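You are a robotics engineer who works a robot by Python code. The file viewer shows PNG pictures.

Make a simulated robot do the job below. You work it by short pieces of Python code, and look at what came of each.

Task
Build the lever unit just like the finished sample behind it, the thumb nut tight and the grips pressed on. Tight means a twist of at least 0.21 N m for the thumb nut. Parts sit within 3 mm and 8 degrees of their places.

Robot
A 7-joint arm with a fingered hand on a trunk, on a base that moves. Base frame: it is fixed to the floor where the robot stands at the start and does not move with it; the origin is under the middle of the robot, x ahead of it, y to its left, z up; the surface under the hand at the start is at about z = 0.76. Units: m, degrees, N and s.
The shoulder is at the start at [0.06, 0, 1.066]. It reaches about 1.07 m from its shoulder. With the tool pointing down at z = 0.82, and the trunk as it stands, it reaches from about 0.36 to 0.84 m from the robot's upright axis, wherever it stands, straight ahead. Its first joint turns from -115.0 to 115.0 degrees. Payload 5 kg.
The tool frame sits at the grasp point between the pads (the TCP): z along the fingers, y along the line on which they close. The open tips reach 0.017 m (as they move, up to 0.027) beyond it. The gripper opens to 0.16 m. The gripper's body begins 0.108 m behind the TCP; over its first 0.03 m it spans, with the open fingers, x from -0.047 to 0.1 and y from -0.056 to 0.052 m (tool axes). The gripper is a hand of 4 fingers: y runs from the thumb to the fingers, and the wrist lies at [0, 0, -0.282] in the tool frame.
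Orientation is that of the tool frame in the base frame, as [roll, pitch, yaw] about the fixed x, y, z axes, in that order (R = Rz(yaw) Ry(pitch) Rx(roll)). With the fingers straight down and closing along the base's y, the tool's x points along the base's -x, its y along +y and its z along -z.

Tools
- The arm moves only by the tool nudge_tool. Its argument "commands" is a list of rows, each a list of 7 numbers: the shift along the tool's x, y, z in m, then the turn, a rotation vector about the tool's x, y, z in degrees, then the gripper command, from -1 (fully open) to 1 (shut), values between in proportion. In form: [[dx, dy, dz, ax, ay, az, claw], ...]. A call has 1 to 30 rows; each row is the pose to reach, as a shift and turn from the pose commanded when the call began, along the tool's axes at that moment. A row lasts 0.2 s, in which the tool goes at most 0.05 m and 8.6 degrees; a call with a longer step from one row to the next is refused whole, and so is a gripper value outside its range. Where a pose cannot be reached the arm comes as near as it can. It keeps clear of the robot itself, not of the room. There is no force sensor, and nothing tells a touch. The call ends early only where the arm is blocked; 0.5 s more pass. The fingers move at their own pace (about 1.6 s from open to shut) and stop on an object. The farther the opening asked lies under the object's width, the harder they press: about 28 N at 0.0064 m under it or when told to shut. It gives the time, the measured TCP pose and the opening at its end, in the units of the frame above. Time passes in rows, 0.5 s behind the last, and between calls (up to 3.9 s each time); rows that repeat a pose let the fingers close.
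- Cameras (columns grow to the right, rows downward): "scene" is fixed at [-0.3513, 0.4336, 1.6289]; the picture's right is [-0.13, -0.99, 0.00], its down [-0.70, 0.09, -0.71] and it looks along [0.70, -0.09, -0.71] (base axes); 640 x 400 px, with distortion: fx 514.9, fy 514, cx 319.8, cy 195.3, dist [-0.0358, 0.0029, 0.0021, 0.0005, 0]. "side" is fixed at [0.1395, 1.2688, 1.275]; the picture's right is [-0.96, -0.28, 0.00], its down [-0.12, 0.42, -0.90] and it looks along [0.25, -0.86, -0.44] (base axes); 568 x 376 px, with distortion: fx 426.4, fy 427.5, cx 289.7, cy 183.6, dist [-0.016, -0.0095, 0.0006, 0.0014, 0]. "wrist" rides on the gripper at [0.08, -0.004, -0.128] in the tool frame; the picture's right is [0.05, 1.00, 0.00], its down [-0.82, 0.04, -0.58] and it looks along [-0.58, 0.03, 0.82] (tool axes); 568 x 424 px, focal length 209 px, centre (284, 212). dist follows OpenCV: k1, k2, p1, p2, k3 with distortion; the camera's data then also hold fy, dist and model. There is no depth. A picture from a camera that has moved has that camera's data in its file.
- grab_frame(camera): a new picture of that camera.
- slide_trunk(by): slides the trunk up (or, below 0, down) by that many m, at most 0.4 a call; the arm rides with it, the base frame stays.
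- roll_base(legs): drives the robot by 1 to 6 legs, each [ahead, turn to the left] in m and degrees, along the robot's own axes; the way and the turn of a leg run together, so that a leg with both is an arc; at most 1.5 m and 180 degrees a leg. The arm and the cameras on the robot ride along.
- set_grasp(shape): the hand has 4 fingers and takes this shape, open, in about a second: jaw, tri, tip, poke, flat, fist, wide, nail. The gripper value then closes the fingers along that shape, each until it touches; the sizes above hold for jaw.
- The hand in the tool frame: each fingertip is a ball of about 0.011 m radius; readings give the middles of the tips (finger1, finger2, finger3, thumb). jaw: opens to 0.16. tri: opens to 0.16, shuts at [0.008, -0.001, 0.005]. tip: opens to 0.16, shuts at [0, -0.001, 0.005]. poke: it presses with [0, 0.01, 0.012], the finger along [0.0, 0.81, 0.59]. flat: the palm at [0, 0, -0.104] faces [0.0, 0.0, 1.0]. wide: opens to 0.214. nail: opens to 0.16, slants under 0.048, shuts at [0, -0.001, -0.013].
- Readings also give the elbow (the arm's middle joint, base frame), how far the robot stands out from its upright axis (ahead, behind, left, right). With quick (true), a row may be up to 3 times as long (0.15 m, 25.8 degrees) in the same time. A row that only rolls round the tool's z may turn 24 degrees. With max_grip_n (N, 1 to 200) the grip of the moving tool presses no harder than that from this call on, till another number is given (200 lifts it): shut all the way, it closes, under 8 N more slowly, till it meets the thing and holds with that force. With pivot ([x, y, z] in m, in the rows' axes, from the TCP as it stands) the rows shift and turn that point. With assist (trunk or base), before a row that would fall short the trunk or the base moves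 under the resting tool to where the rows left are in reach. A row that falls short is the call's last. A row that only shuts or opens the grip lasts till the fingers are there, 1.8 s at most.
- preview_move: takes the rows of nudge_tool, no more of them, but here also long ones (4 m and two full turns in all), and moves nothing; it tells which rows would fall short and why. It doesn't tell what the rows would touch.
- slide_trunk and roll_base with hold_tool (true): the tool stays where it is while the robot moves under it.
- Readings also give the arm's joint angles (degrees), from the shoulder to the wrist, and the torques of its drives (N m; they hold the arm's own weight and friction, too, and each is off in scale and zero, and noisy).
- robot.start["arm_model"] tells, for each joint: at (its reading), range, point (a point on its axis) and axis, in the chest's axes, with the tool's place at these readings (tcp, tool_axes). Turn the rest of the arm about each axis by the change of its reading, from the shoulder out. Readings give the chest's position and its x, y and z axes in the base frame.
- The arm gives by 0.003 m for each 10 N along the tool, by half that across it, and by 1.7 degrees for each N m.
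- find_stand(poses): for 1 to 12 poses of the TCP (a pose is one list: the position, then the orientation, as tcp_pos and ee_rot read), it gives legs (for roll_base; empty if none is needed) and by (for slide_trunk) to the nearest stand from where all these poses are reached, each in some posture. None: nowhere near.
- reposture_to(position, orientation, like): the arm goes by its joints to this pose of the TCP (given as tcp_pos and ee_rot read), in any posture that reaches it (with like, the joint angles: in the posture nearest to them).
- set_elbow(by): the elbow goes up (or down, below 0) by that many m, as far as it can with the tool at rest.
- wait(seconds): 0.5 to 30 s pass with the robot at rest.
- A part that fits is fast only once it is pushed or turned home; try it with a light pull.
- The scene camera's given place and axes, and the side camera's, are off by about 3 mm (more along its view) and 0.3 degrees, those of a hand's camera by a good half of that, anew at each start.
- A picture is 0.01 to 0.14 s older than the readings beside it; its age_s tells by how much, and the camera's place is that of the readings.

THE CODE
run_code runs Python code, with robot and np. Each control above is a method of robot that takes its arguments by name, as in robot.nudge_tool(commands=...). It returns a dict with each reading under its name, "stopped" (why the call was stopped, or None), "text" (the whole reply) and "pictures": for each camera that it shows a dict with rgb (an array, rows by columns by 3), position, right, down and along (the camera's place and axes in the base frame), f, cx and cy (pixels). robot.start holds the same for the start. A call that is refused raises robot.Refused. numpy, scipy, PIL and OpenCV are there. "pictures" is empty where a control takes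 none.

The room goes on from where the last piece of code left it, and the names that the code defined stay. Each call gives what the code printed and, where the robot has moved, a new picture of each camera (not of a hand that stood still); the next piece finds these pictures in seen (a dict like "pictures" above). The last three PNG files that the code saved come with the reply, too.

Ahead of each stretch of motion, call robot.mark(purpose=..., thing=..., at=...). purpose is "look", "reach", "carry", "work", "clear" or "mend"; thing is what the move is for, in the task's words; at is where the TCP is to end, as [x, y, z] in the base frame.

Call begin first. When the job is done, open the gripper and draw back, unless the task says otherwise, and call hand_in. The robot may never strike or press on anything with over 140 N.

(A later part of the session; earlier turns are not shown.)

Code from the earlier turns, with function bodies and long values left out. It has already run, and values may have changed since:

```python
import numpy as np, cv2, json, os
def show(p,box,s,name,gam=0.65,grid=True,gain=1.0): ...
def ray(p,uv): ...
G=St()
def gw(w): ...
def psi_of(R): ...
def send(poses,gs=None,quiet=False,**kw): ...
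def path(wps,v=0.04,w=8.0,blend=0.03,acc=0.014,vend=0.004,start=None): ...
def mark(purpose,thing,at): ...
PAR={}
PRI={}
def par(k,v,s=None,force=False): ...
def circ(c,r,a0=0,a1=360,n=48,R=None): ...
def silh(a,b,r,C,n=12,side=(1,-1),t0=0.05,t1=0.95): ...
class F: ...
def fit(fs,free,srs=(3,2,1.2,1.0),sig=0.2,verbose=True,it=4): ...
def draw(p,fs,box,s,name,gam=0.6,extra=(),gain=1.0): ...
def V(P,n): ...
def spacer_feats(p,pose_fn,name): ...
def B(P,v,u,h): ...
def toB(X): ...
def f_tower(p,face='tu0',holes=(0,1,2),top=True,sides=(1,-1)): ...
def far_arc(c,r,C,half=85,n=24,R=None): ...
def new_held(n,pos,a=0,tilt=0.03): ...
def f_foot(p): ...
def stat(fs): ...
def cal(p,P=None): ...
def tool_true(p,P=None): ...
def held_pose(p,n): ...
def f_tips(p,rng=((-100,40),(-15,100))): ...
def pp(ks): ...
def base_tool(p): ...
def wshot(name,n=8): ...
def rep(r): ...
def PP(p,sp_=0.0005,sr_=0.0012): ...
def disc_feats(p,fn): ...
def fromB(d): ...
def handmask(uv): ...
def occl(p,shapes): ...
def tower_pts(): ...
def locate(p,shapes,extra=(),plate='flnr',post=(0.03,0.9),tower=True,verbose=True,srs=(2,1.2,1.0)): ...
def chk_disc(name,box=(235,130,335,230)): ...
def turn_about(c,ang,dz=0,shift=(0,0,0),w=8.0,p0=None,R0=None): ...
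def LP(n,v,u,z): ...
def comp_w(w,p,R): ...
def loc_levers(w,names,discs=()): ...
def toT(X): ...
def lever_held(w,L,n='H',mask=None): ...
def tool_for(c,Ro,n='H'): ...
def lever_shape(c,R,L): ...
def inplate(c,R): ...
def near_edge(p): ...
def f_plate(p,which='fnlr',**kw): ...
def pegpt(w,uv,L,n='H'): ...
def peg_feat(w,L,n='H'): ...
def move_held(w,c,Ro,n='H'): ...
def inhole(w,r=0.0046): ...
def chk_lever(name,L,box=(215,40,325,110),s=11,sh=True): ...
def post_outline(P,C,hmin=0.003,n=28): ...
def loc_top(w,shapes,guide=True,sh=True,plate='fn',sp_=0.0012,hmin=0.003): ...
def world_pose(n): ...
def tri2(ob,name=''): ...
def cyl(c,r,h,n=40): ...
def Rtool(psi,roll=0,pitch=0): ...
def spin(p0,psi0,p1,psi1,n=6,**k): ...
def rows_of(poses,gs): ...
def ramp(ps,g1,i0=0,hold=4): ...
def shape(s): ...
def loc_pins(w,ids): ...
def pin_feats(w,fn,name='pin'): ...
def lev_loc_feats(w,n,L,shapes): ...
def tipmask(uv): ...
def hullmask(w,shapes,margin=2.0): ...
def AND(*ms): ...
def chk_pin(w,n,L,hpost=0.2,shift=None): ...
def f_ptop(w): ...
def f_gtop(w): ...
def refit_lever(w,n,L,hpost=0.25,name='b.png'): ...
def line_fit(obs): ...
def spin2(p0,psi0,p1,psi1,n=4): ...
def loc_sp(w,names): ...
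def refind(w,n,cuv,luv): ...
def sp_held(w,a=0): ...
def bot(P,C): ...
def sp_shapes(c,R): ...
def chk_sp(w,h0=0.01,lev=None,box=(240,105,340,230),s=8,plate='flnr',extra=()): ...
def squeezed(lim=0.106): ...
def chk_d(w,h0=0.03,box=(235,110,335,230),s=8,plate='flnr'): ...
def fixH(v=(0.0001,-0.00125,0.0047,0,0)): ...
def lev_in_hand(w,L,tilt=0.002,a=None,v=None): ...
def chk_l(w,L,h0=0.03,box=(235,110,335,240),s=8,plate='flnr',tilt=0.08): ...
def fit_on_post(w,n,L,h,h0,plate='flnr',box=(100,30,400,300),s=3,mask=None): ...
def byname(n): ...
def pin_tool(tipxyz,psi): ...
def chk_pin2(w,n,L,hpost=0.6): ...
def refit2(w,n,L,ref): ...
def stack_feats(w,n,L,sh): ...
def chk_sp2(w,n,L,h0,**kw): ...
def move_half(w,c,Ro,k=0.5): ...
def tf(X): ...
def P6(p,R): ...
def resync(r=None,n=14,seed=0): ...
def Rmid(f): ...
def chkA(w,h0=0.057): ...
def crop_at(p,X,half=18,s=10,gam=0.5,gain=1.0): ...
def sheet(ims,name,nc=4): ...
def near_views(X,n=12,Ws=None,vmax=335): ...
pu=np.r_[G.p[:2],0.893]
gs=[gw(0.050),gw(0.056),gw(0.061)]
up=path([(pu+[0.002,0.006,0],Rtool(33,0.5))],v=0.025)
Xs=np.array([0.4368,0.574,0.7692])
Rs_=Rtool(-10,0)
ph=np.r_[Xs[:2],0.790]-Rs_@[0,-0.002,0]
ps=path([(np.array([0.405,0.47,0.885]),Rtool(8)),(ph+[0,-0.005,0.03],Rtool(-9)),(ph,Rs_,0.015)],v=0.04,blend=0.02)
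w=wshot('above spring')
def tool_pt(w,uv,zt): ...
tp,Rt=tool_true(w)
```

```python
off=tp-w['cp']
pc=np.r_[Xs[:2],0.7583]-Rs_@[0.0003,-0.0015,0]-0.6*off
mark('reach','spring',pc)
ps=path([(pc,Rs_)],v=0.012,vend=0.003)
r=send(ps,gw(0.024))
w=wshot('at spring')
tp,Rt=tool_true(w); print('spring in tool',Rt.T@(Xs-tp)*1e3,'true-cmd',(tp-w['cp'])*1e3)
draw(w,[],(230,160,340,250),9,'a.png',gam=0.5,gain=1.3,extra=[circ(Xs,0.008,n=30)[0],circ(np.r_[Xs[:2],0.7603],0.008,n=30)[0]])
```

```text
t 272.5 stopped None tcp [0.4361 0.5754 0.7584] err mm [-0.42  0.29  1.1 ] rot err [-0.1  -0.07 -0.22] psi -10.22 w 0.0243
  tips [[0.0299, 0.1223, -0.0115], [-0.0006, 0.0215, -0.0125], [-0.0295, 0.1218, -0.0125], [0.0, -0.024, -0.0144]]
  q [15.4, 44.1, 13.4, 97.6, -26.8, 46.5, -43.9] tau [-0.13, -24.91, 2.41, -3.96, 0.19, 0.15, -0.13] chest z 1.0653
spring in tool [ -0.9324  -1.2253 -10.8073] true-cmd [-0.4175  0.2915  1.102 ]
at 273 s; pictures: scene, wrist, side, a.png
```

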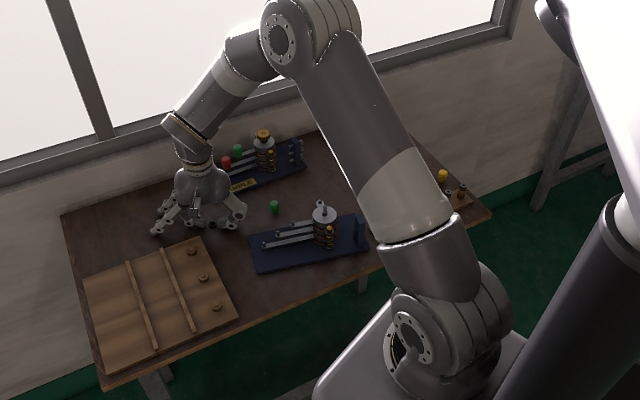

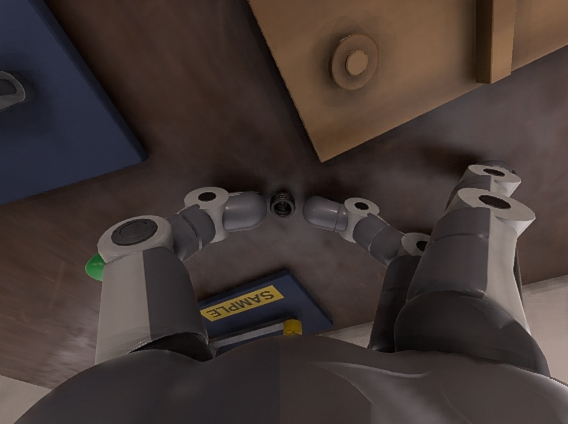

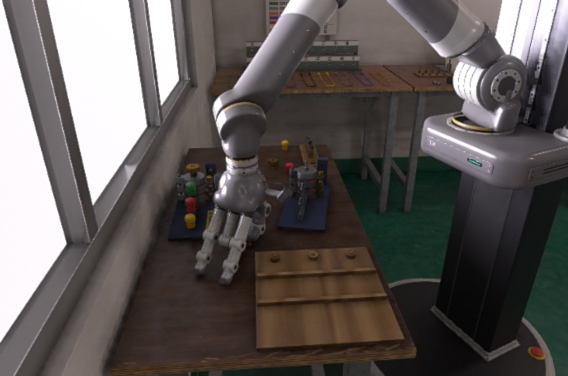

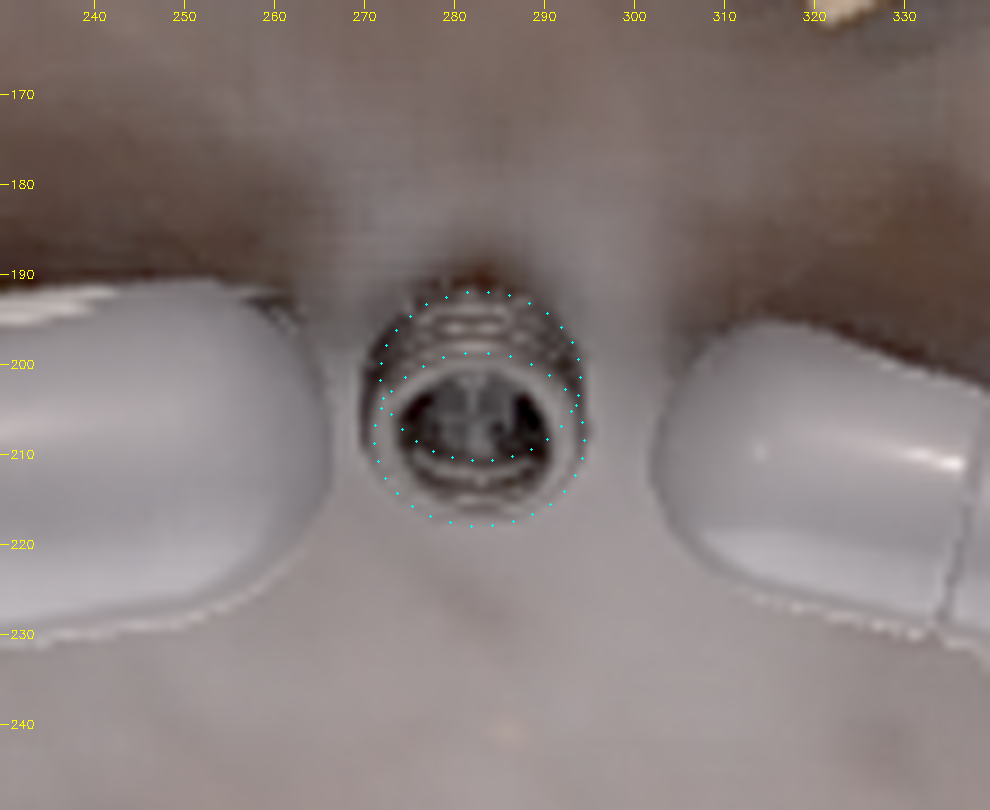

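```python
pc=G.p+[0,0,-0.0005]
r=send([(pc,G.R.copy())]*6,1,max_grip_n=5)
w=wshot('grip spring')
tp,Rt=tool_true(w); print('spring in tool',Rt.T@(Xs-tp)*1e3,'true-cmd',(tp-w['cp'])*1e3)
draw(w,[],(230,160,340,250),9,'a.png',gam=0.5,gain=1.3,extra=[circ(Xs,0.008,n=30)[0],circ(np.r_[Xs[:2],0.7603],0.008,n=30)[0]])
```

```text
t 274.2 stopped None tcp [0.4363 0.5781 0.7593] err mm [-0.21  3.02  2.47] rot err [ 1.19 -0.4  -0.21] psi -10.21 w 0.0138
  tips [[0.0303, 0.1148, -0.0073], [0.0, 0.0174, -0.0118], [-0.0307, 0.1144, -0.0058], [-0.0002, -0.0197, -0.0136]]
  q [16.3, 43.7, 14.1, 98.3, -26.0, 45.0, -44.0] tau [1.76, -21.93, 0.79, -1.78, -0.24, 0.9, -0.11] chest z 1.0653
spring in tool [ -1.2238  -3.7128 -10.0257] true-cmd [-0.2066  3.0176  2.4659]
at 274 s; pictures: scene, wrist, side, a.png
```

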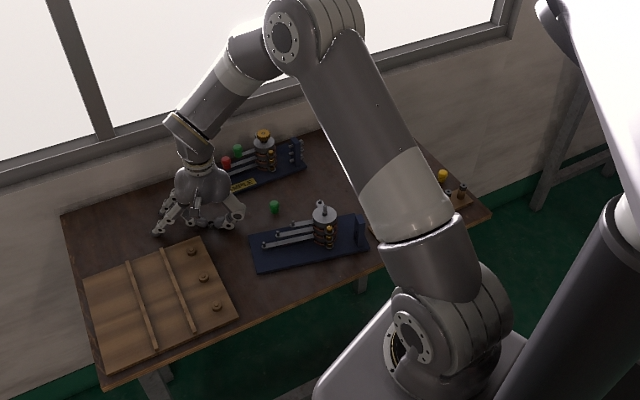

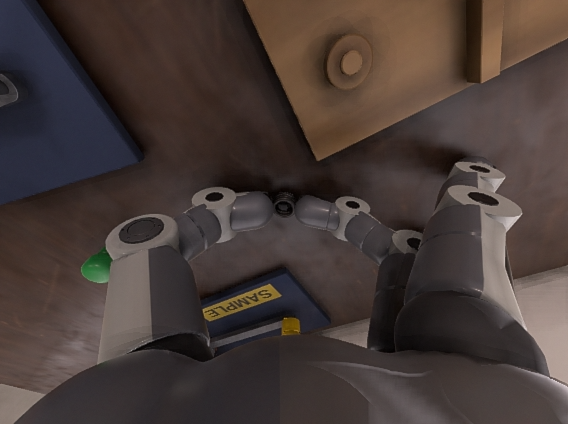

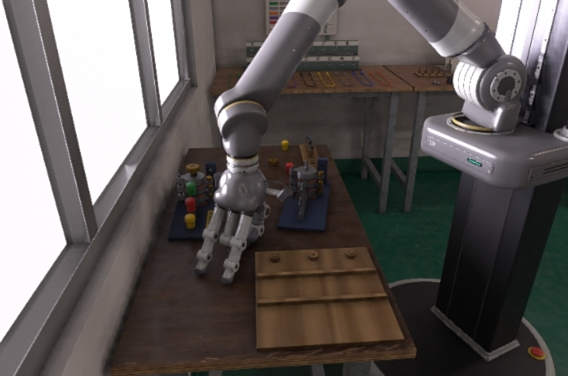

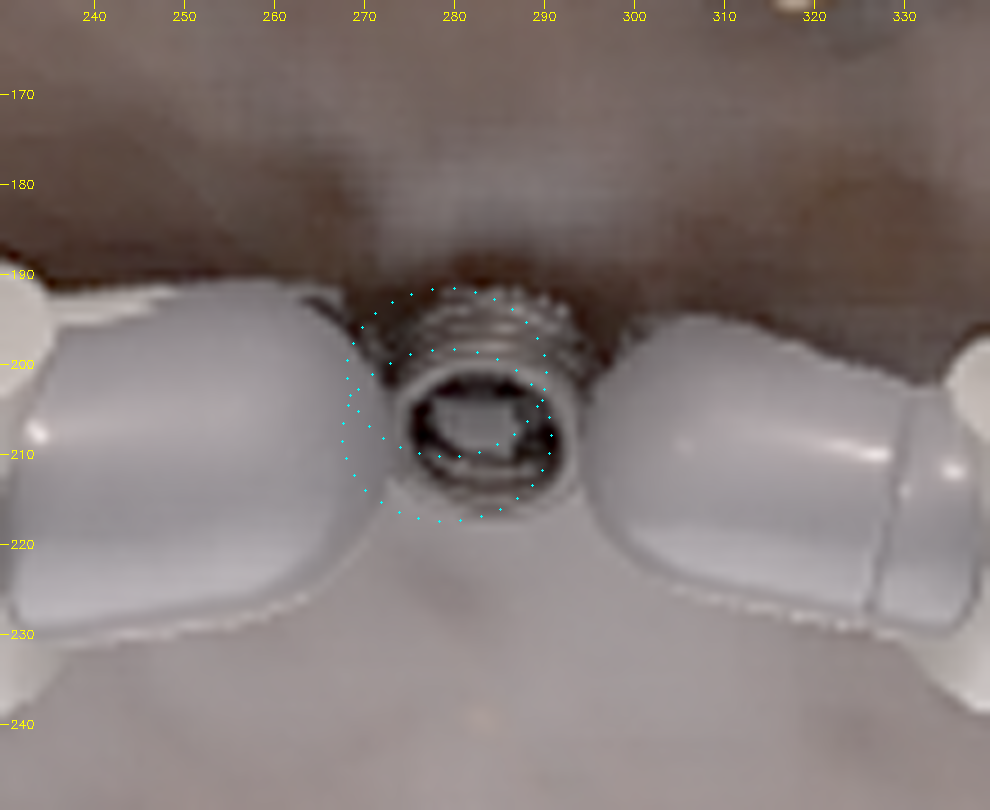

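```python
mark('carry','spring',B(PAR,0,0,0.068))
r=send(path([(G.p+[0,0,0.04],G.R.copy())],v=0.008))
w=wshot('lift spring')
show(w,(250,175,320,235),14,'a.png',gam=0.5,gain=1.3)
```

```text
t 275.9 stopped None tcp [0.4359 0.5747 0.7974] err mm [-0.59 -0.34  0.58] rot err [-0.21 -0.01 -0.12] psi -10.12 w 0.0132
  tips [[0.0302, 0.1113, -0.0041], [0.0002, 0.0157, -0.0115], [-0.0302, 0.1015, 0.0018], [-0.0002, -0.0197, -0.0136]]
  q [16.2, 40.1, 14.2, 97.8, -26.8, 51.0, -46.2] tau [-0.2, -25.44, 2.65, -6.11, 0.09, 0.16, -0.13] chest z 1.0652
at 276 s; pictures: scene, wrist, side, a.png
```

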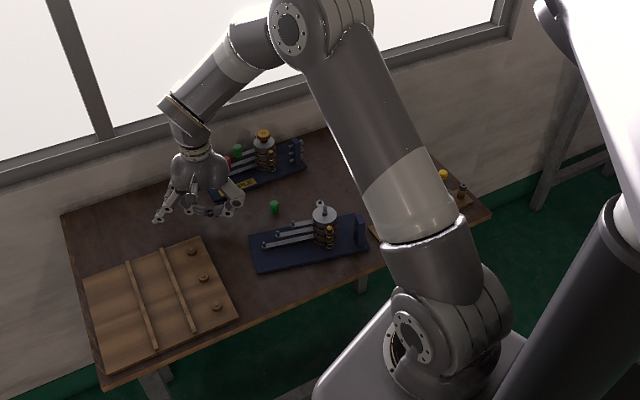

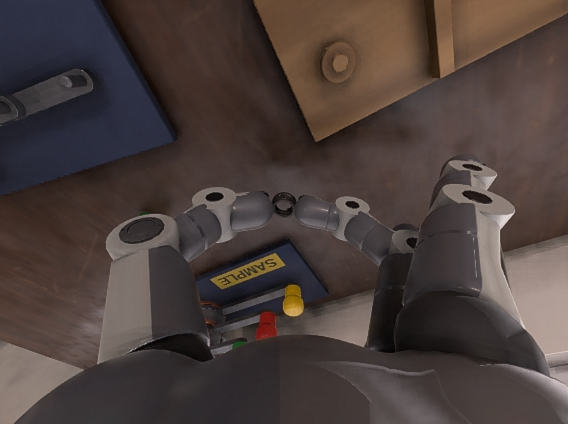

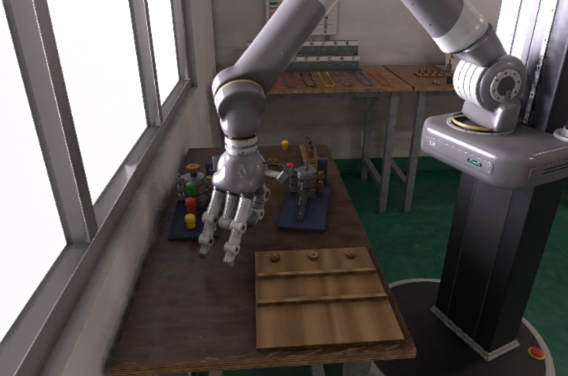

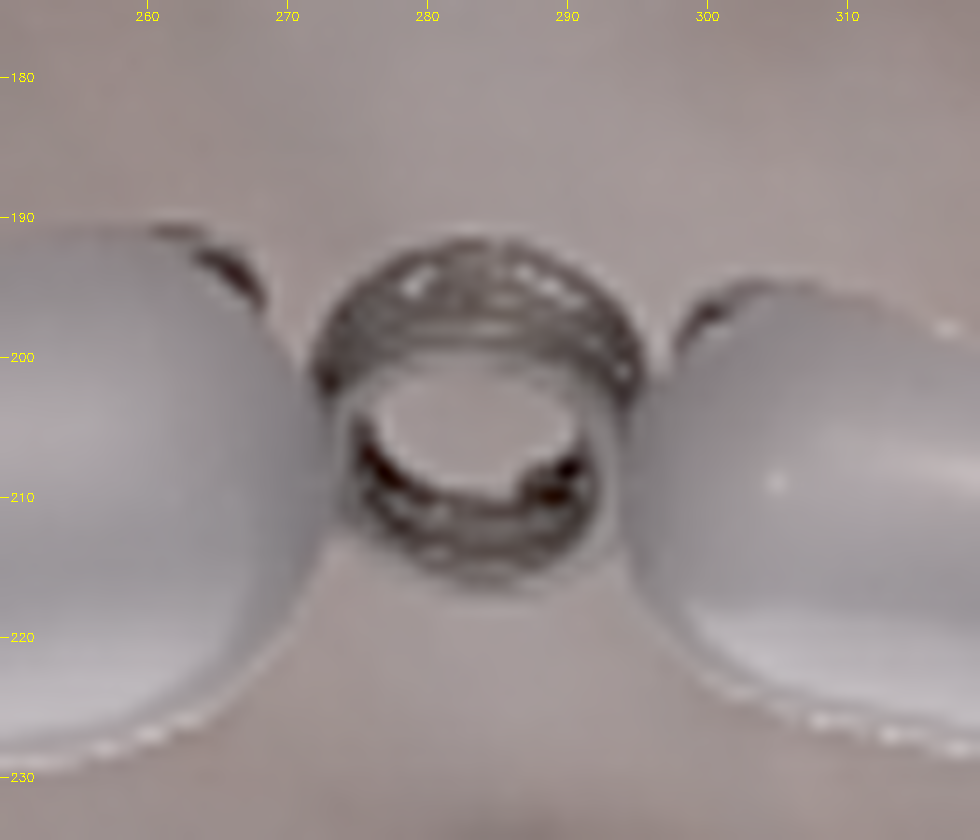

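```python
SB=np.array([-0.0009,-0.0007,-0.0012])  # spring bottom centre in tool
Rq=Rtool(8.5,0)
pt=B(PAR,0,0,0.1005)-Rq@SB
ps=path([(np.array([0.425,0.53,0.865]),Rtool(-5)),(pt+[0.002,0.025,0.016],Rtool(7)),(pt,Rq,0.01)],v=0.04,blend=0.02); print(len(ps))
for p_,R_ in ps[-7:]: print((toB(p_)*1e3).round(1),round(psi_of(R_),1))
r=send(ps)
w=wshot('spring over post')
show(w,(220,110,350,250),7,'a.png',gam=0.55,gain=1.1)
```

```text
12
[ 37.7  92.6 106.8] 2.0
[ 21.6  59.7 110.9] 4.4
[ 10.3  36.2 113.4] 6.2
[  5.   23.5 112.5] 7.1
[  2.5  15.2 108.8] 7.6
[  0.7   7.4 103.7] 8.1
[-0.9  0.7 99.3] 8.5
t 278.7 stopped None tcp [0.37   0.3313 0.8706] err mm [ 1.35 -1.17  1.05] rot err [ 0.12 -0.13 -0.1 ] psi 8.40 w 0.0133
  tips [[0.0302, 0.1113, -0.0041], [0.0002, 0.0157, -0.0115], [-0.0302, 0.1015, 0.0018], [-0.0002, -0.0197, -0.0136]]
  q [43.7, 13.6, 17.2, 128.3, -18.0, 45.1, -89.7] tau [-0.42, -15.85, 1.13, -5.29, 0.1, 0.05, -0.11] chest z 1.0653
at 279 s; pictures: scene, wrist, side, a.png
```

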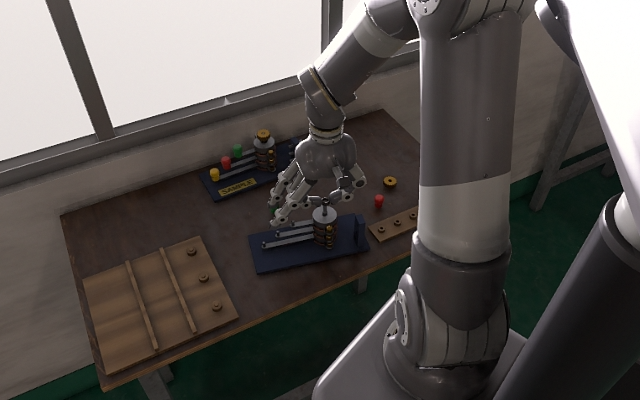

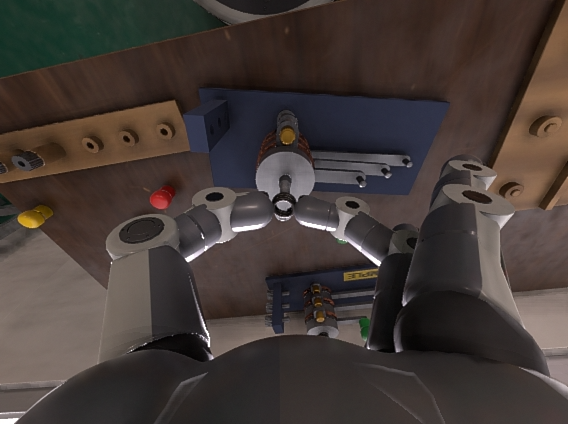

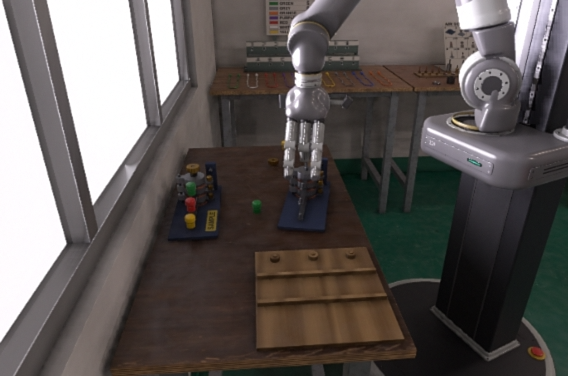

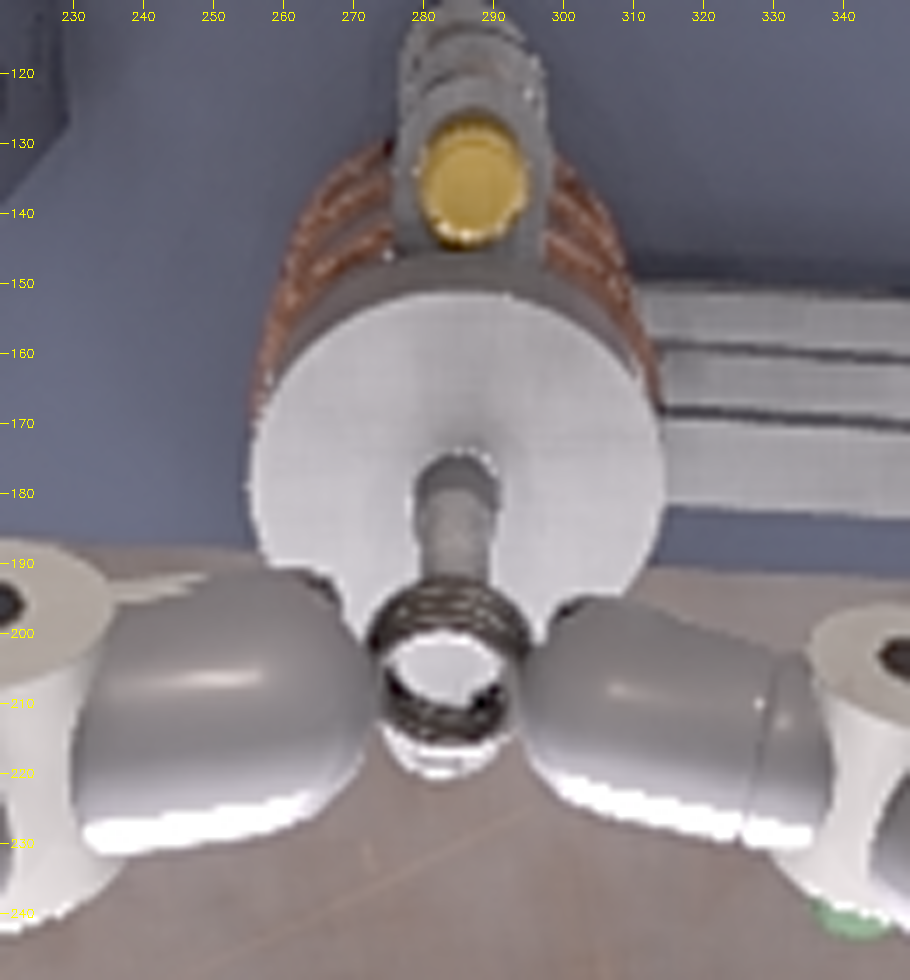

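```python
def torus(c,R,rc,rw,C,a0,a1,sgn,n=14):
    X,Tn=circ(c,rc,a0,a1,n,R); d=X-C; nn=np.cross(Tn,d); nn/=np.linalg.norm(nn,axis=1)[:,None]
    s=np.sign(((X-c)*nn).sum(1))*sgn; return X+rw*nn*s[:,None],Tn
par('sg_rc',0.007,0.0003,True); par('sg_rw',0.0009,0.0002,True); par('sg_h',0.0072,0.0007,True)
def spring_feats(w):
    hp=held_pose(w,'H')
    def mk(top,a0,a1,sgn):
        def fn(P,C):
            c,R=hp(P); c=c+R[:,2]*(P['sg_rw']+(P['sg_h'] if top else 0)); d=R.T@(C-c); a=np.degrees(np.arctan2(d[1],d[0]))
            return torus(c,R,P['sg_rc'],P['sg_rw'],C,a+a0,a+a1,sgn)
        return fn
    return [F(w,mk(0,-70,70,1),name='botout'),F(w,mk(1,-50,50,-1),name='topin'),F(w,mk(0,135,225,-1),name='botin'),F(w,mk(1,140,220,1),name='topout')]
new_held('H',SB,0,0.06); PRI['Hz']=(-0.0012,0.0007)
fs=spring_feats(w); fit(fs,['Hx','Hy','Hz','Hp','Hq','sg_rc','sg_rw','sg_h'],srs=(2,1.5,1),verbose=2)
print([k for k in PAR if k.startswith('sp_')],[PAR[k] for k in PAR if k.startswith('sp_')])
def post_feats(w,mask=None,top=0.0688):
    par('At',top,0.0005,True)
    g=f_plate(w,'flr')+f_tower(w,holes=(),top=True,sides=())
    for f in g: f.w=0.4; f.mask=occl(w,[tower_pts()]) if f.name.startswith('pl') else None
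    g+=[F(w,lambda P,C:far_arc(B(P,P['Av'],P['Au'],P['At']),P['sp_r'],C,100,30),name='x',w=0.7)][:0]
    return g
draw(w,fs,(250,160,320,230),14,'a.png')
```

```text
Hx=-1.17±0.45  Hy=-0.74±0.07  Hz=-1.30±0.69  Hp=32.65±10.48  Hq=78.24±18.65  sg_rc=7.46±0.09  sg_rw=1.09±0.11  sg_h=5.15±0.36
spring over post/botout n14 0.49(-0.33); spring over post/topin n14 0.13(0.08); spring over post/botin n13 0.49(-0.49); spring over post/topout n14 0.14(0.11)
['sp_r', 'sp_z', 'sp_d', 'sp_h'] [np.float64(0.025042687372982327), np.float64(0.7743952767366671), np.float64(0.035088351859195184), np.float64(0.013625444350978996)]
at 279 s; pictures: a.png
```

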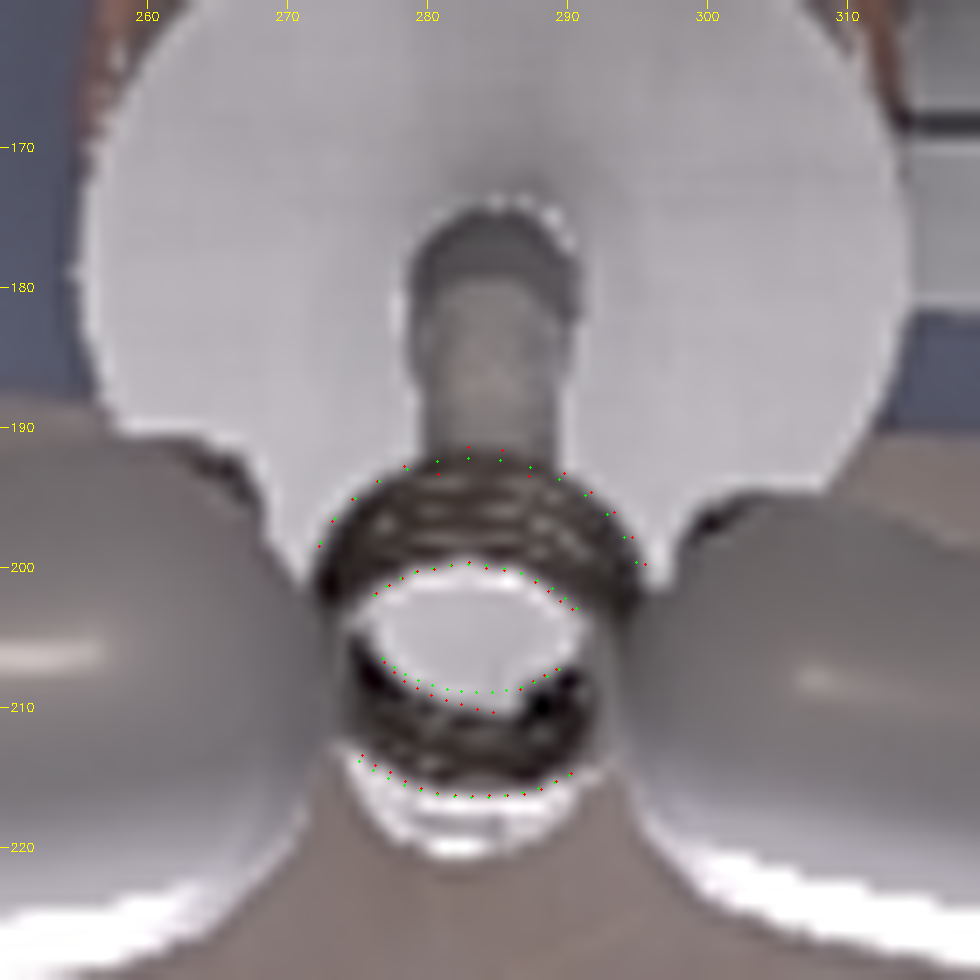

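```python
for k,v in zip('xyz',B(PAR,0.0001,0,0.0688)): par('A'+k,v,0.0003,True)
par('Ap',0,0.003,True);par('Aq',0,0.003,True);par('Aa',PAR['Ba'],0.01,True)
def loc_top(w,hubmask,postmask=None,plate='flr',verbose=1):
    ks=PP(w,0.0015,0.0012); PRI[w['name']+'_dz']=(0,0.0007)
    g=f_plate(w,plate); m=occl(w,[tower_pts(),np.vstack(cyl(B(PAR,0,0,0.069),0.03,0.069))])
    for f in g: f.mask=m; f.w=0.4
    t=f_tower(w,holes=(),top=True,sides=())
    for f in t: f.w=0.6; f.mask=handmask
    s=spacer_feats(w,world_pose('A'),'A')[:1]; s[0].mask=hubmask
    g+=t+s
    if postmask is not None: g.append(F(w,lambda P,C:silh(B(P,0,0,0.069),B(P,0,0,0.075),P['post_r'],C,10),name='post',mask=postmask,w=0.5))
    fit(g,ks+['Ax','Ay','Az'],srs=(3,2,1.2,1),verbose=verbose); 
    if verbose: stat(g); print('A',toB(V(PAR,'A'))*1e3,'true-cmd',(tool_true(w)[0]-w['cp'])*1e3)
    return g
g=loc_top(w,lambda uv:uv[:,1]<188,lambda uv:uv[:,1]<190)
tp,Rt=tool_true(w); SB=np.array([-0.001,-0.0007,-0.0015]); print('spring bottom',toB(tp+Rt@SB)*1e3)
draw(w,g,(170,80,460,230),4,'a.png',extra=[circ(B(PAR,0,0,0.095),0.0033)[0]])
```

```text
spring over post_dx=-0.62±0.31  spring over post_dy=0.76±0.10  spring over post_dz=-0.61±0.18  spring over post_rx=0.42±0.92  spring over post_ry=0.08±1.18  spring over post_rz=-0.01±1.12  Ax=369.78±0.29  Ay=332.47±0.10  Az=839.08±0.24
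spring over post/plf n0 0.00(0.00); spring over post/pll n7 0.07(0.01); spring over post/plr n7 0.35(-0.15); spring over post/ttoptu0 n10 0.18(0.03); spring over post/ttoptu1 n10 0.12(-0.01); spring over post/Ahub n29 0.06(0.01); spring over post/post n17 0.15(-0.12)
A [ 0.1725  0.5414 68.8044] true-cmd [ 0.733  -0.4139  0.433 ]
spring bottom [  0.7587  -0.5228 101.234 ]
at 279 s; pictures: a.png
```

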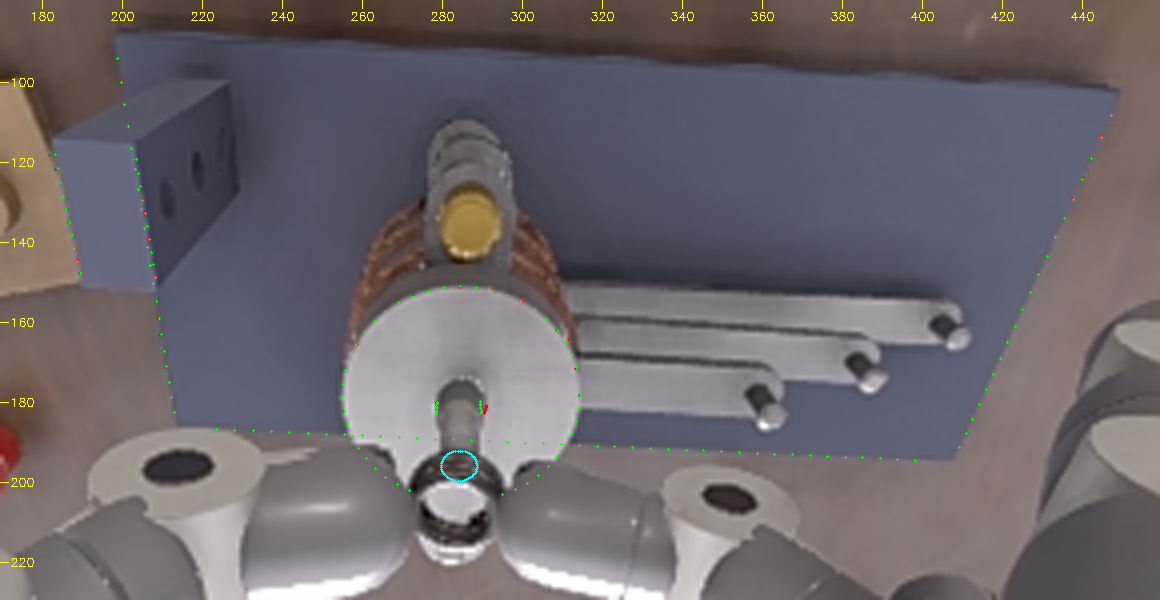

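```python
def to_axis(w,Pt_,h,k=0.7):
    tp,Rt=tool_true(w); c=tp+Rt@Pt_; d=B(PAR,0,0,h)-c; d[:2]*=k; return w['cp']+d
p1=to_axis(w,SB,0.082)
r=send(path([(np.r_[p1[:2],G.p[2]-0.004],G.R.copy(),0.004),(p1,G.R.copy(),0.005)],v=0.005,blend=0))
w=wshot('spring on thread')
g=loc_top(w,lambda uv:uv[:,1]<188)
tp,Rt=tool_true(w); print('spring bottom',toB(tp+Rt@SB)*1e3)
draw(w,g,(250,160,320,230),14,'a.png',extra=[circ(B(PAR,0,0,0.095),0.0033)[0]])
```

```text
t 280.0 stopped None tcp [0.3691 0.3329 0.8512] err mm [0.97 0.19 0.88] rot err [-0.01 -0.08 -0.21] psi 8.29 w 0.0133
  tips [[0.0302, 0.1113, -0.0041], [0.0002, 0.0157, -0.0115], [-0.0302, 0.1015, 0.0018], [-0.0002, -0.0197, -0.0136]]
  q [42.9, 15.9, 16.6, 129.0, -18.5, 41.7, -87.4] tau [0.26, -16.57, 0.96, -4.94, 0.21, 0.12, -0.08] chest z 1.0653
spring on thread_dx=-0.51±0.32  spring on thread_dy=-0.69±0.12  spring on thread_dz=-0.83±0.20  spring on thread_rx=0.51±1.03  spring on thread_ry=0.10±1.19  spring on thread_rz=-0.07±1.17  Ax=369.74±0.29  Ay=332.36±0.13  Az=838.97±0.27
spring on thread/plf n0 0.00(0.00); spring on thread/pll n6 0.07(0.03); spring on thread/plr n5 0.38(-0.38); spring on thread/ttoptu0 n10 0.13(0.01); spring on thread/ttoptu1 n10 0.08(-0.05); spring on thread/Ahub n22 0.17(0.02)
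A [ 0.1242  0.4456 68.701 ] true-cmd [ 0.4624 -0.507   0.0476]
spring bottom [-0.0532 -0.2078 81.6147]
at 280 s; pictures: scene, wrist, side, a.png
```

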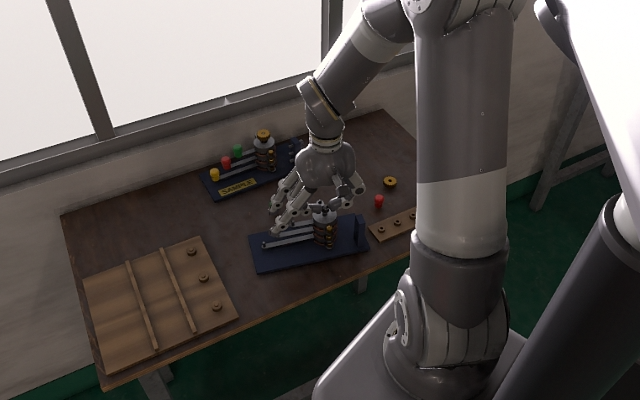

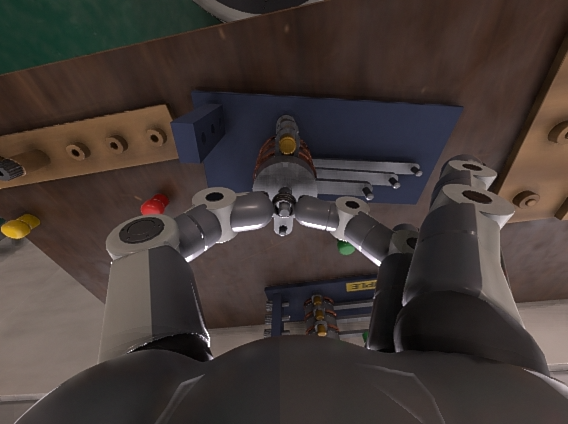

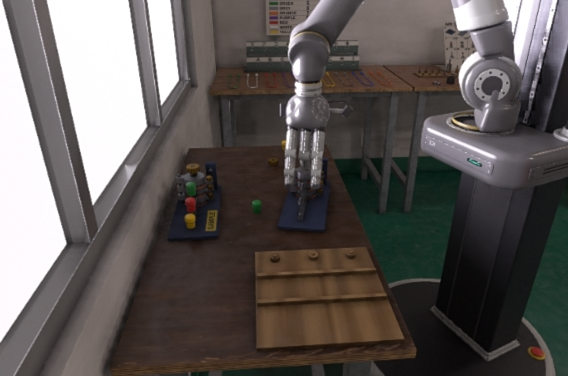

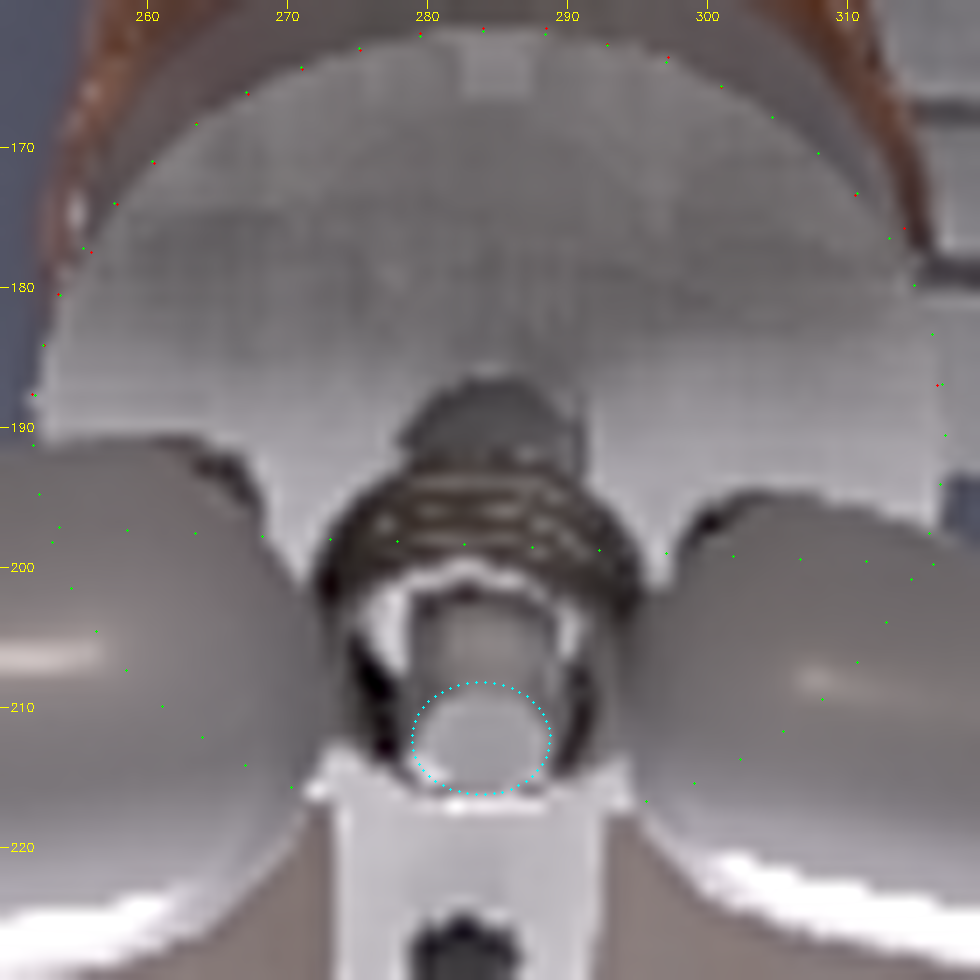

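```python
p1=to_axis(w,SB,0.0695,0.5)
r=send(path([(p1,G.R.copy(),0.004)],v=0.004,blend=0,vend=0.002))
w=wshot('spring down')
g=loc_top(w,lambda uv:uv[:,1]<188)
tp,Rt=tool_true(w); print('spring bottom',toB(tp+Rt@SB)*1e3)
draw(w,g,(245,160,325,240),12,'a.png',extra=[circ(B(PAR,0,0,0.095),0.0033)[0],circ(B(PAR,0,0,0.069),0.008,n=20)[0]])
```

```text
t 281.1 stopped None tcp [0.3684 0.3333 0.8394] err mm [0.32 0.44 1.15] rot err [ 0.07 -0.13 -0.2 ] psi 8.30 w 0.0133
  tips [[0.0302, 0.1113, -0.0041], [0.0002, 0.0157, -0.0115], [-0.0302, 0.1015, 0.0018], [-0.0002, -0.0197, -0.0136]]
  q [42.4, 17.5, 16.2, 129.3, -18.8, 39.6, -85.9] tau [-0.39, -16.54, 1.43, -4.29, 0.22, 0.19, -0.1] chest z 1.0653
spring down_dx=0.01±0.32  spring down_dy=-0.12±0.12  spring down_dz=-1.03±0.20  spring down_rx=0.09±1.04  spring down_ry=-0.06±1.19  spring down_rz=-0.14±1.17  Ax=369.74±0.29  Ay=332.25±0.15  Az=839.03±0.29
spring down/plf n0 0.00(0.00); spring down/pll n5 0.17(0.04); spring down/plr n3 0.29(0.22); spring down/ttoptu0 n10 0.06(-0.02); spring down/ttoptu1 n10 0.14(-0.07); spring down/Ahub n15 0.10(0.02)
A [ 0.1004  0.3329 68.7546] true-cmd [0.325  0.3275 0.1154]
spring bottom [-0.041   0.7409 69.5686]
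at 281 s; pictures: scene, wrist, side, a.png
```

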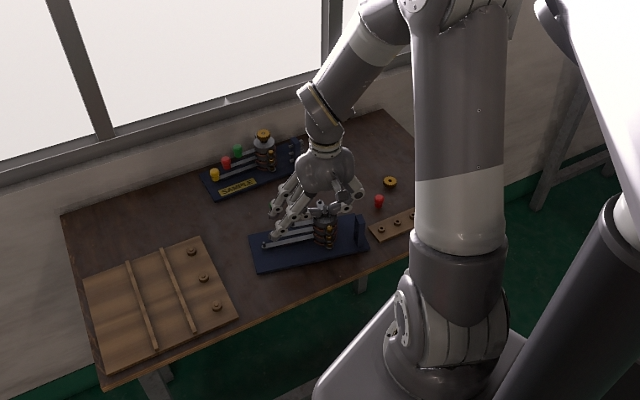

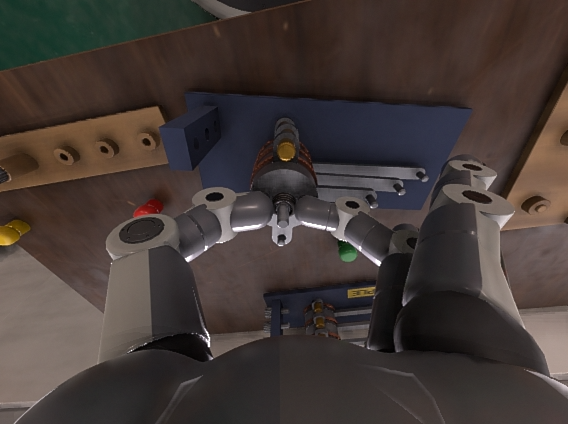

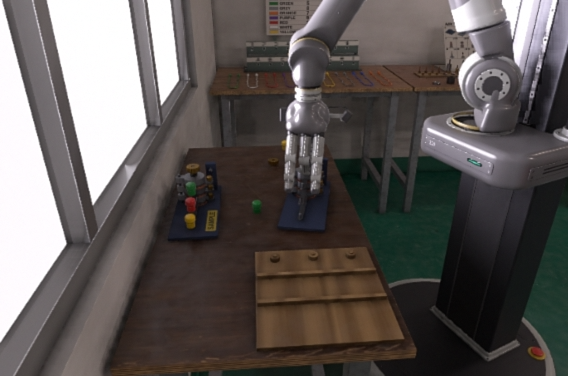

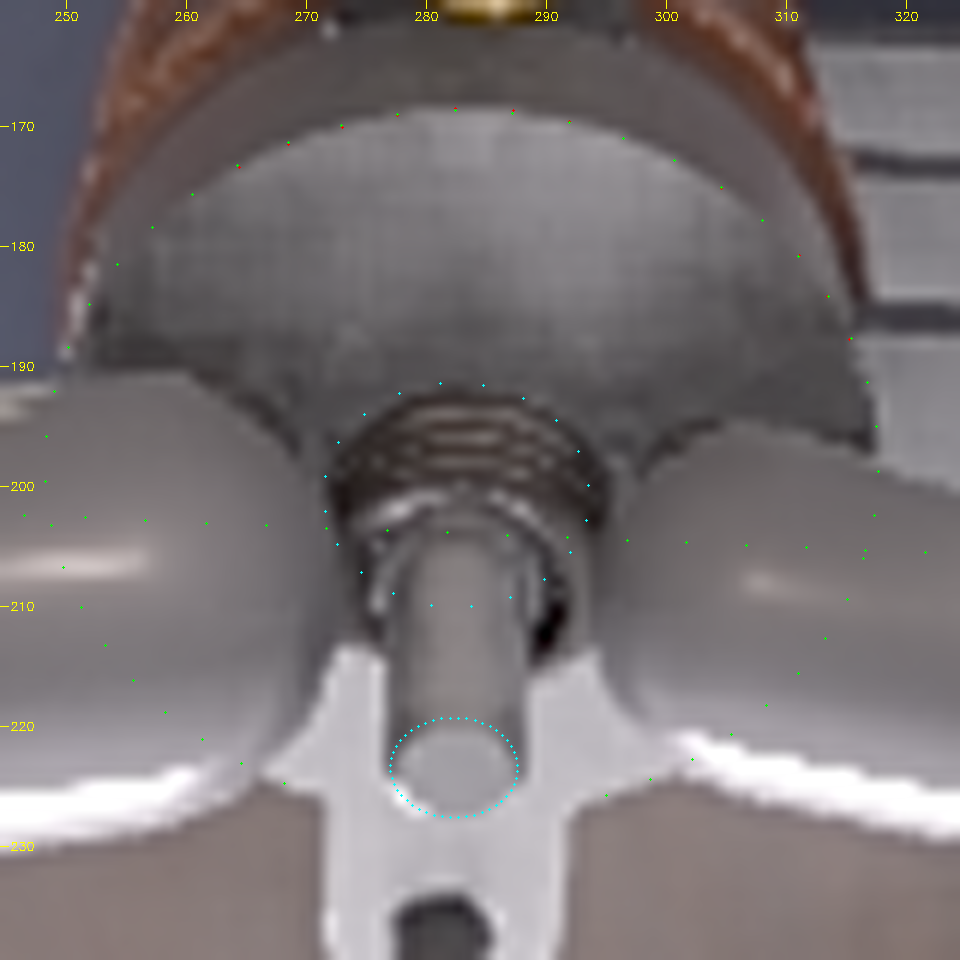

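```python
pu=np.r_[G.p[:2],0.892]
mark('clear','spring',pu)
ps=[(G.p+[0,0,-0.0004],G.R.copy())]*2; gs=[gw(0.020),gw(0.026)]
up=path([(pu,G.R.copy())],v=0.025)
r=send(ps+up,gs+[gw(0.028)]*len(up))
w=wshot('spring released')
g=loc_top(w,lambda uv:uv[:,1]<188)
draw(w,g,(240,120,330,210),11,'a.png',extra=[circ(B(PAR,0,0,0.095),0.0033)[0],circ(B(PAR,0,0,0.069),0.008,n=20)[0],circ(B(PAR,0,0,0.078),0.008,n=20)[0],circ(B(PAR,0.035,0,0.077),0.0025,n=12)[0]])
```

```text
t 283.6 stopped None tcp [0.3683 0.3319 0.8936] err mm [ 0.2  -0.95  1.61] rot err [ 0.03 -0.11 -0.1 ] psi 8.40 w 0.0277
  tips [[0.0298, 0.1221, -0.0136], [0.0007, 0.0245, -0.0116], [-0.0305, 0.1238, -0.015], [0.0002, -0.0265, -0.0137]]
  q [44.0, 10.5, 17.3, 127.5, -17.6, 49.3, -92.4] tau [-0.48, -14.6, 0.73, -5.96, 0.09, 0.17, -0.1] chest z 1.0653
spring released_dx=0.03±0.27  spring released_dy=-0.72±0.14  spring released_dz=0.22±0.22  spring released_rx=0.93±1.02  spring released_ry=0.17±1.14  spring released_rz=-0.04±1.11  Ax=369.78±0.25  Ay=332.28±0.12  Az=839.07±0.23
spring released/plf n4 0.14(0.08); spring released/pll n9 0.19(-0.10); spring released/plr n8 0.31(-0.31); spring released/ttoptu0 n10 0.11(0.08); spring released/ttoptu1 n10 0.08(-0.06); spring released/Ahub n39 0.06(0.02)
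A [ 0.1498  0.356  68.7967] true-cmd [ 0.2236 -1.6736  1.8288]
at 284 s; pictures: scene, wrist, side, a.png
```

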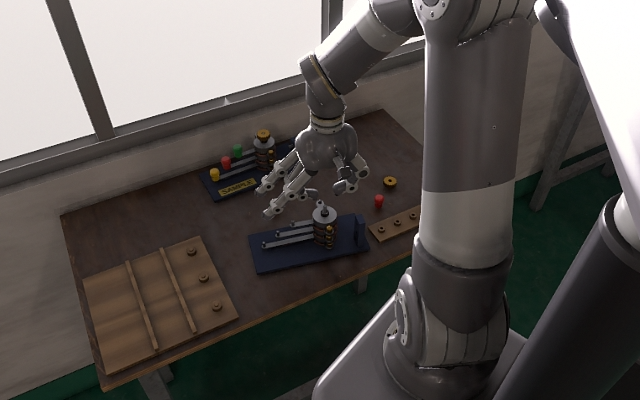

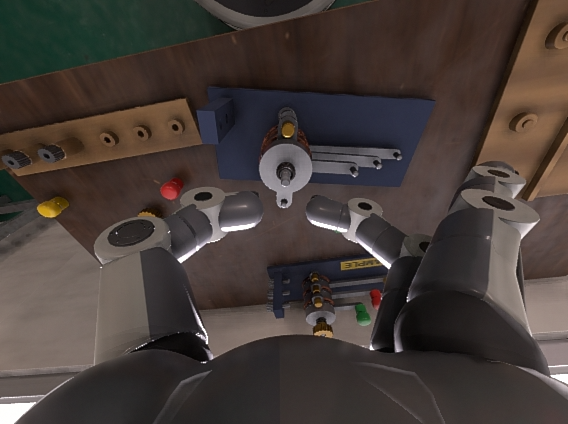

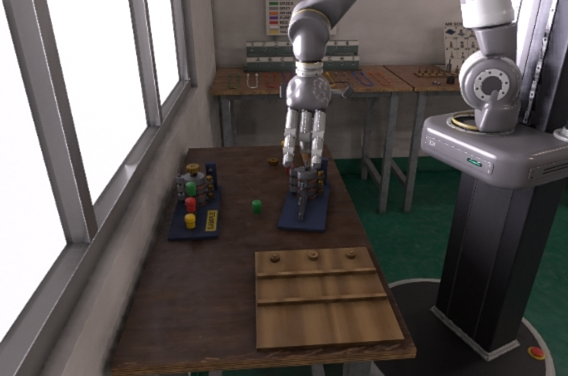

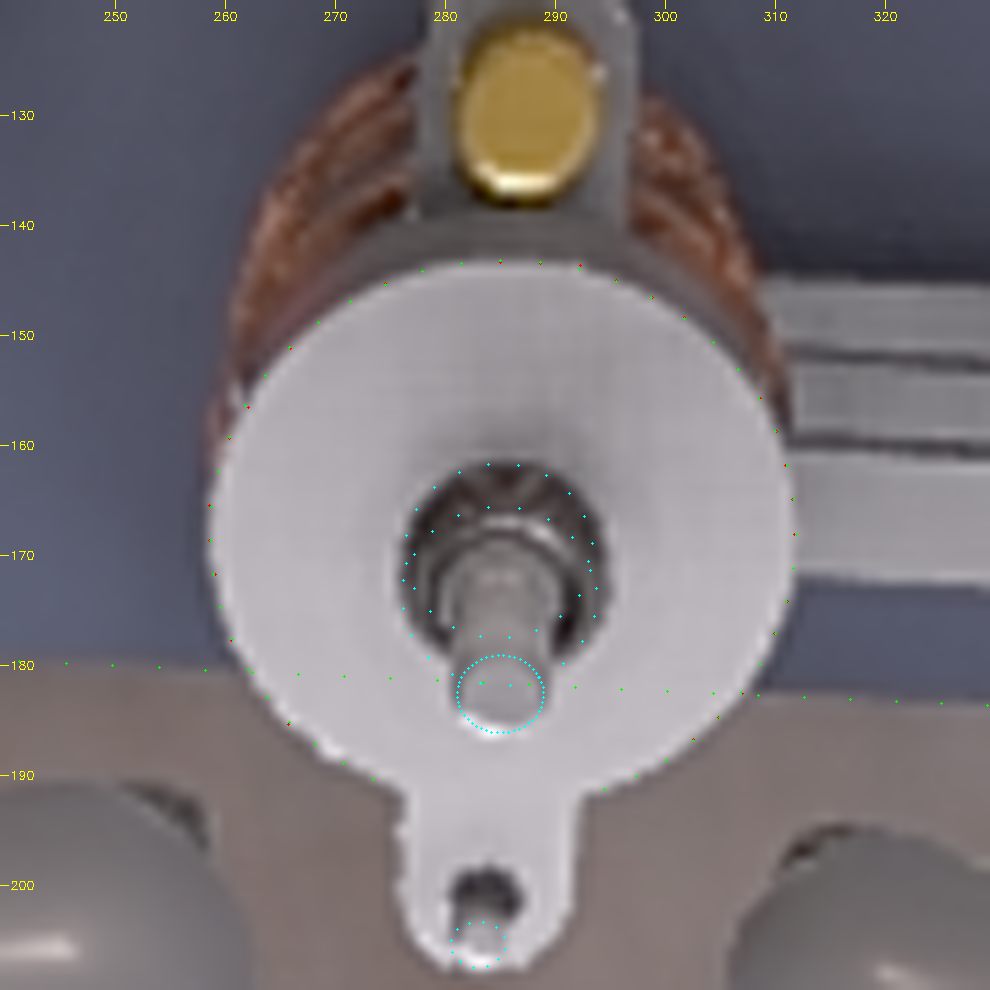

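```python
Xn=V(PAR,'N'); Rn=Rtool(15,0)
ph=np.r_[Xn[:2],0.804]-Rn@[0,-0.0012,0]
mark('reach','thumb nut',np.r_[ph[:2],0.779])
shape('tip')
ps=path([(np.array([0.49,0.186,0.885]),Rtool(14)),(ph+[0,0,0.03],Rn),(ph,Rn,0.015)],v=0.04,blend=0.02); print(len(ps))
for p_,R_ in ps: print(p_.round(3),end=' ')
r=send(ps,ramp(ps,gw(0.046),0,3))
w=wshot('above nut')
par('n_ro',0.0155,None,True)
def nut_world(w): return [F(w,lambda P,C:circ(V(P,'N'),P['n_ri'],n=24),name='nhole',pol=0)]
fs=nut_world(w); PRI['Nz']=(0.7757,0.0002); fit(fs,['Nx','Ny','Nz'],srs=(3,2,1),verbose=2)
tp,Rt=tool_true(w); print('nut in tool',Rt.T@(V(PAR,'N')-tp)*1e3,'true-cmd',(tp-w['cp'])*1e3)
draw(w,fs,(230,130,340,230),9,'a.png',extra=[circ(V(PAR,'N'),0.016)[0],circ(V(PAR,'N')-[0,0,0.012],0.016)[0]])
```

```text
t 284.5 stopped None tcp [0.3684 0.3319 0.8934] err mm [ 0.28 -0.94  1.43] rot err [ 0.02 -0.09 -0.12] psi 8.38 w 0.1581
  tips [[0.0296, 0.1219, -0.0133], [0.0002, 0.086, 0.0077], [-0.0305, 0.1238, -0.015], [0.0, -0.0871, 0.0063]]
  q [44.0, 10.6, 17.3, 127.5, -17.6, 49.3, -92.3] tau [0.34, -15.24, 0.56, -5.62, 0.18, 0.12, -0.14] chest z 1.0653
11
[0.375 0.324 0.892] [0.39  0.306 0.891] [0.412 0.279 0.889] [0.436 0.251 0.888] [0.46  0.223 0.887] [0.483 0.194 0.885] [0.501 0.173 0.863] [0.512 0.161 0.842] [0.516 0.156 0.827] [0.516 0.156 0.814] [0.516 0.156 0.804] t 287.2 stopped None tcp [0.5182 0.1545 0.805 ] err mm [ 2.13 -1.48  1.04] rot err [-0.24  0.09  0.21] psi 15.21 w 0.0501
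  tips [[0.0298, 0.1202, -0.0106], [-0.0007, 0.0304, 0.0055], [-0.0302, 0.1227, -0.0142], [-0.0003, -0.0414, 0.0048]]
  q [59.5, 35.9, 11.5, 103.7, -23.2, 48.2, -117.3] tau [0.35, -24.38, 2.0, -5.78, 0.21, 0.07, -0.09] chest z 1.0658
Nx=516.02±0.11  Ny=155.59±0.06  Nz=775.66±0.20
above nut/nhole n24 0.06(0.05)
nut in tool [ 1.7086  1.7459 29.3797] true-cmd [ 2.1335 -1.4792  1.0434]
at 287 s; pictures: scene, wrist, side, a.png
```

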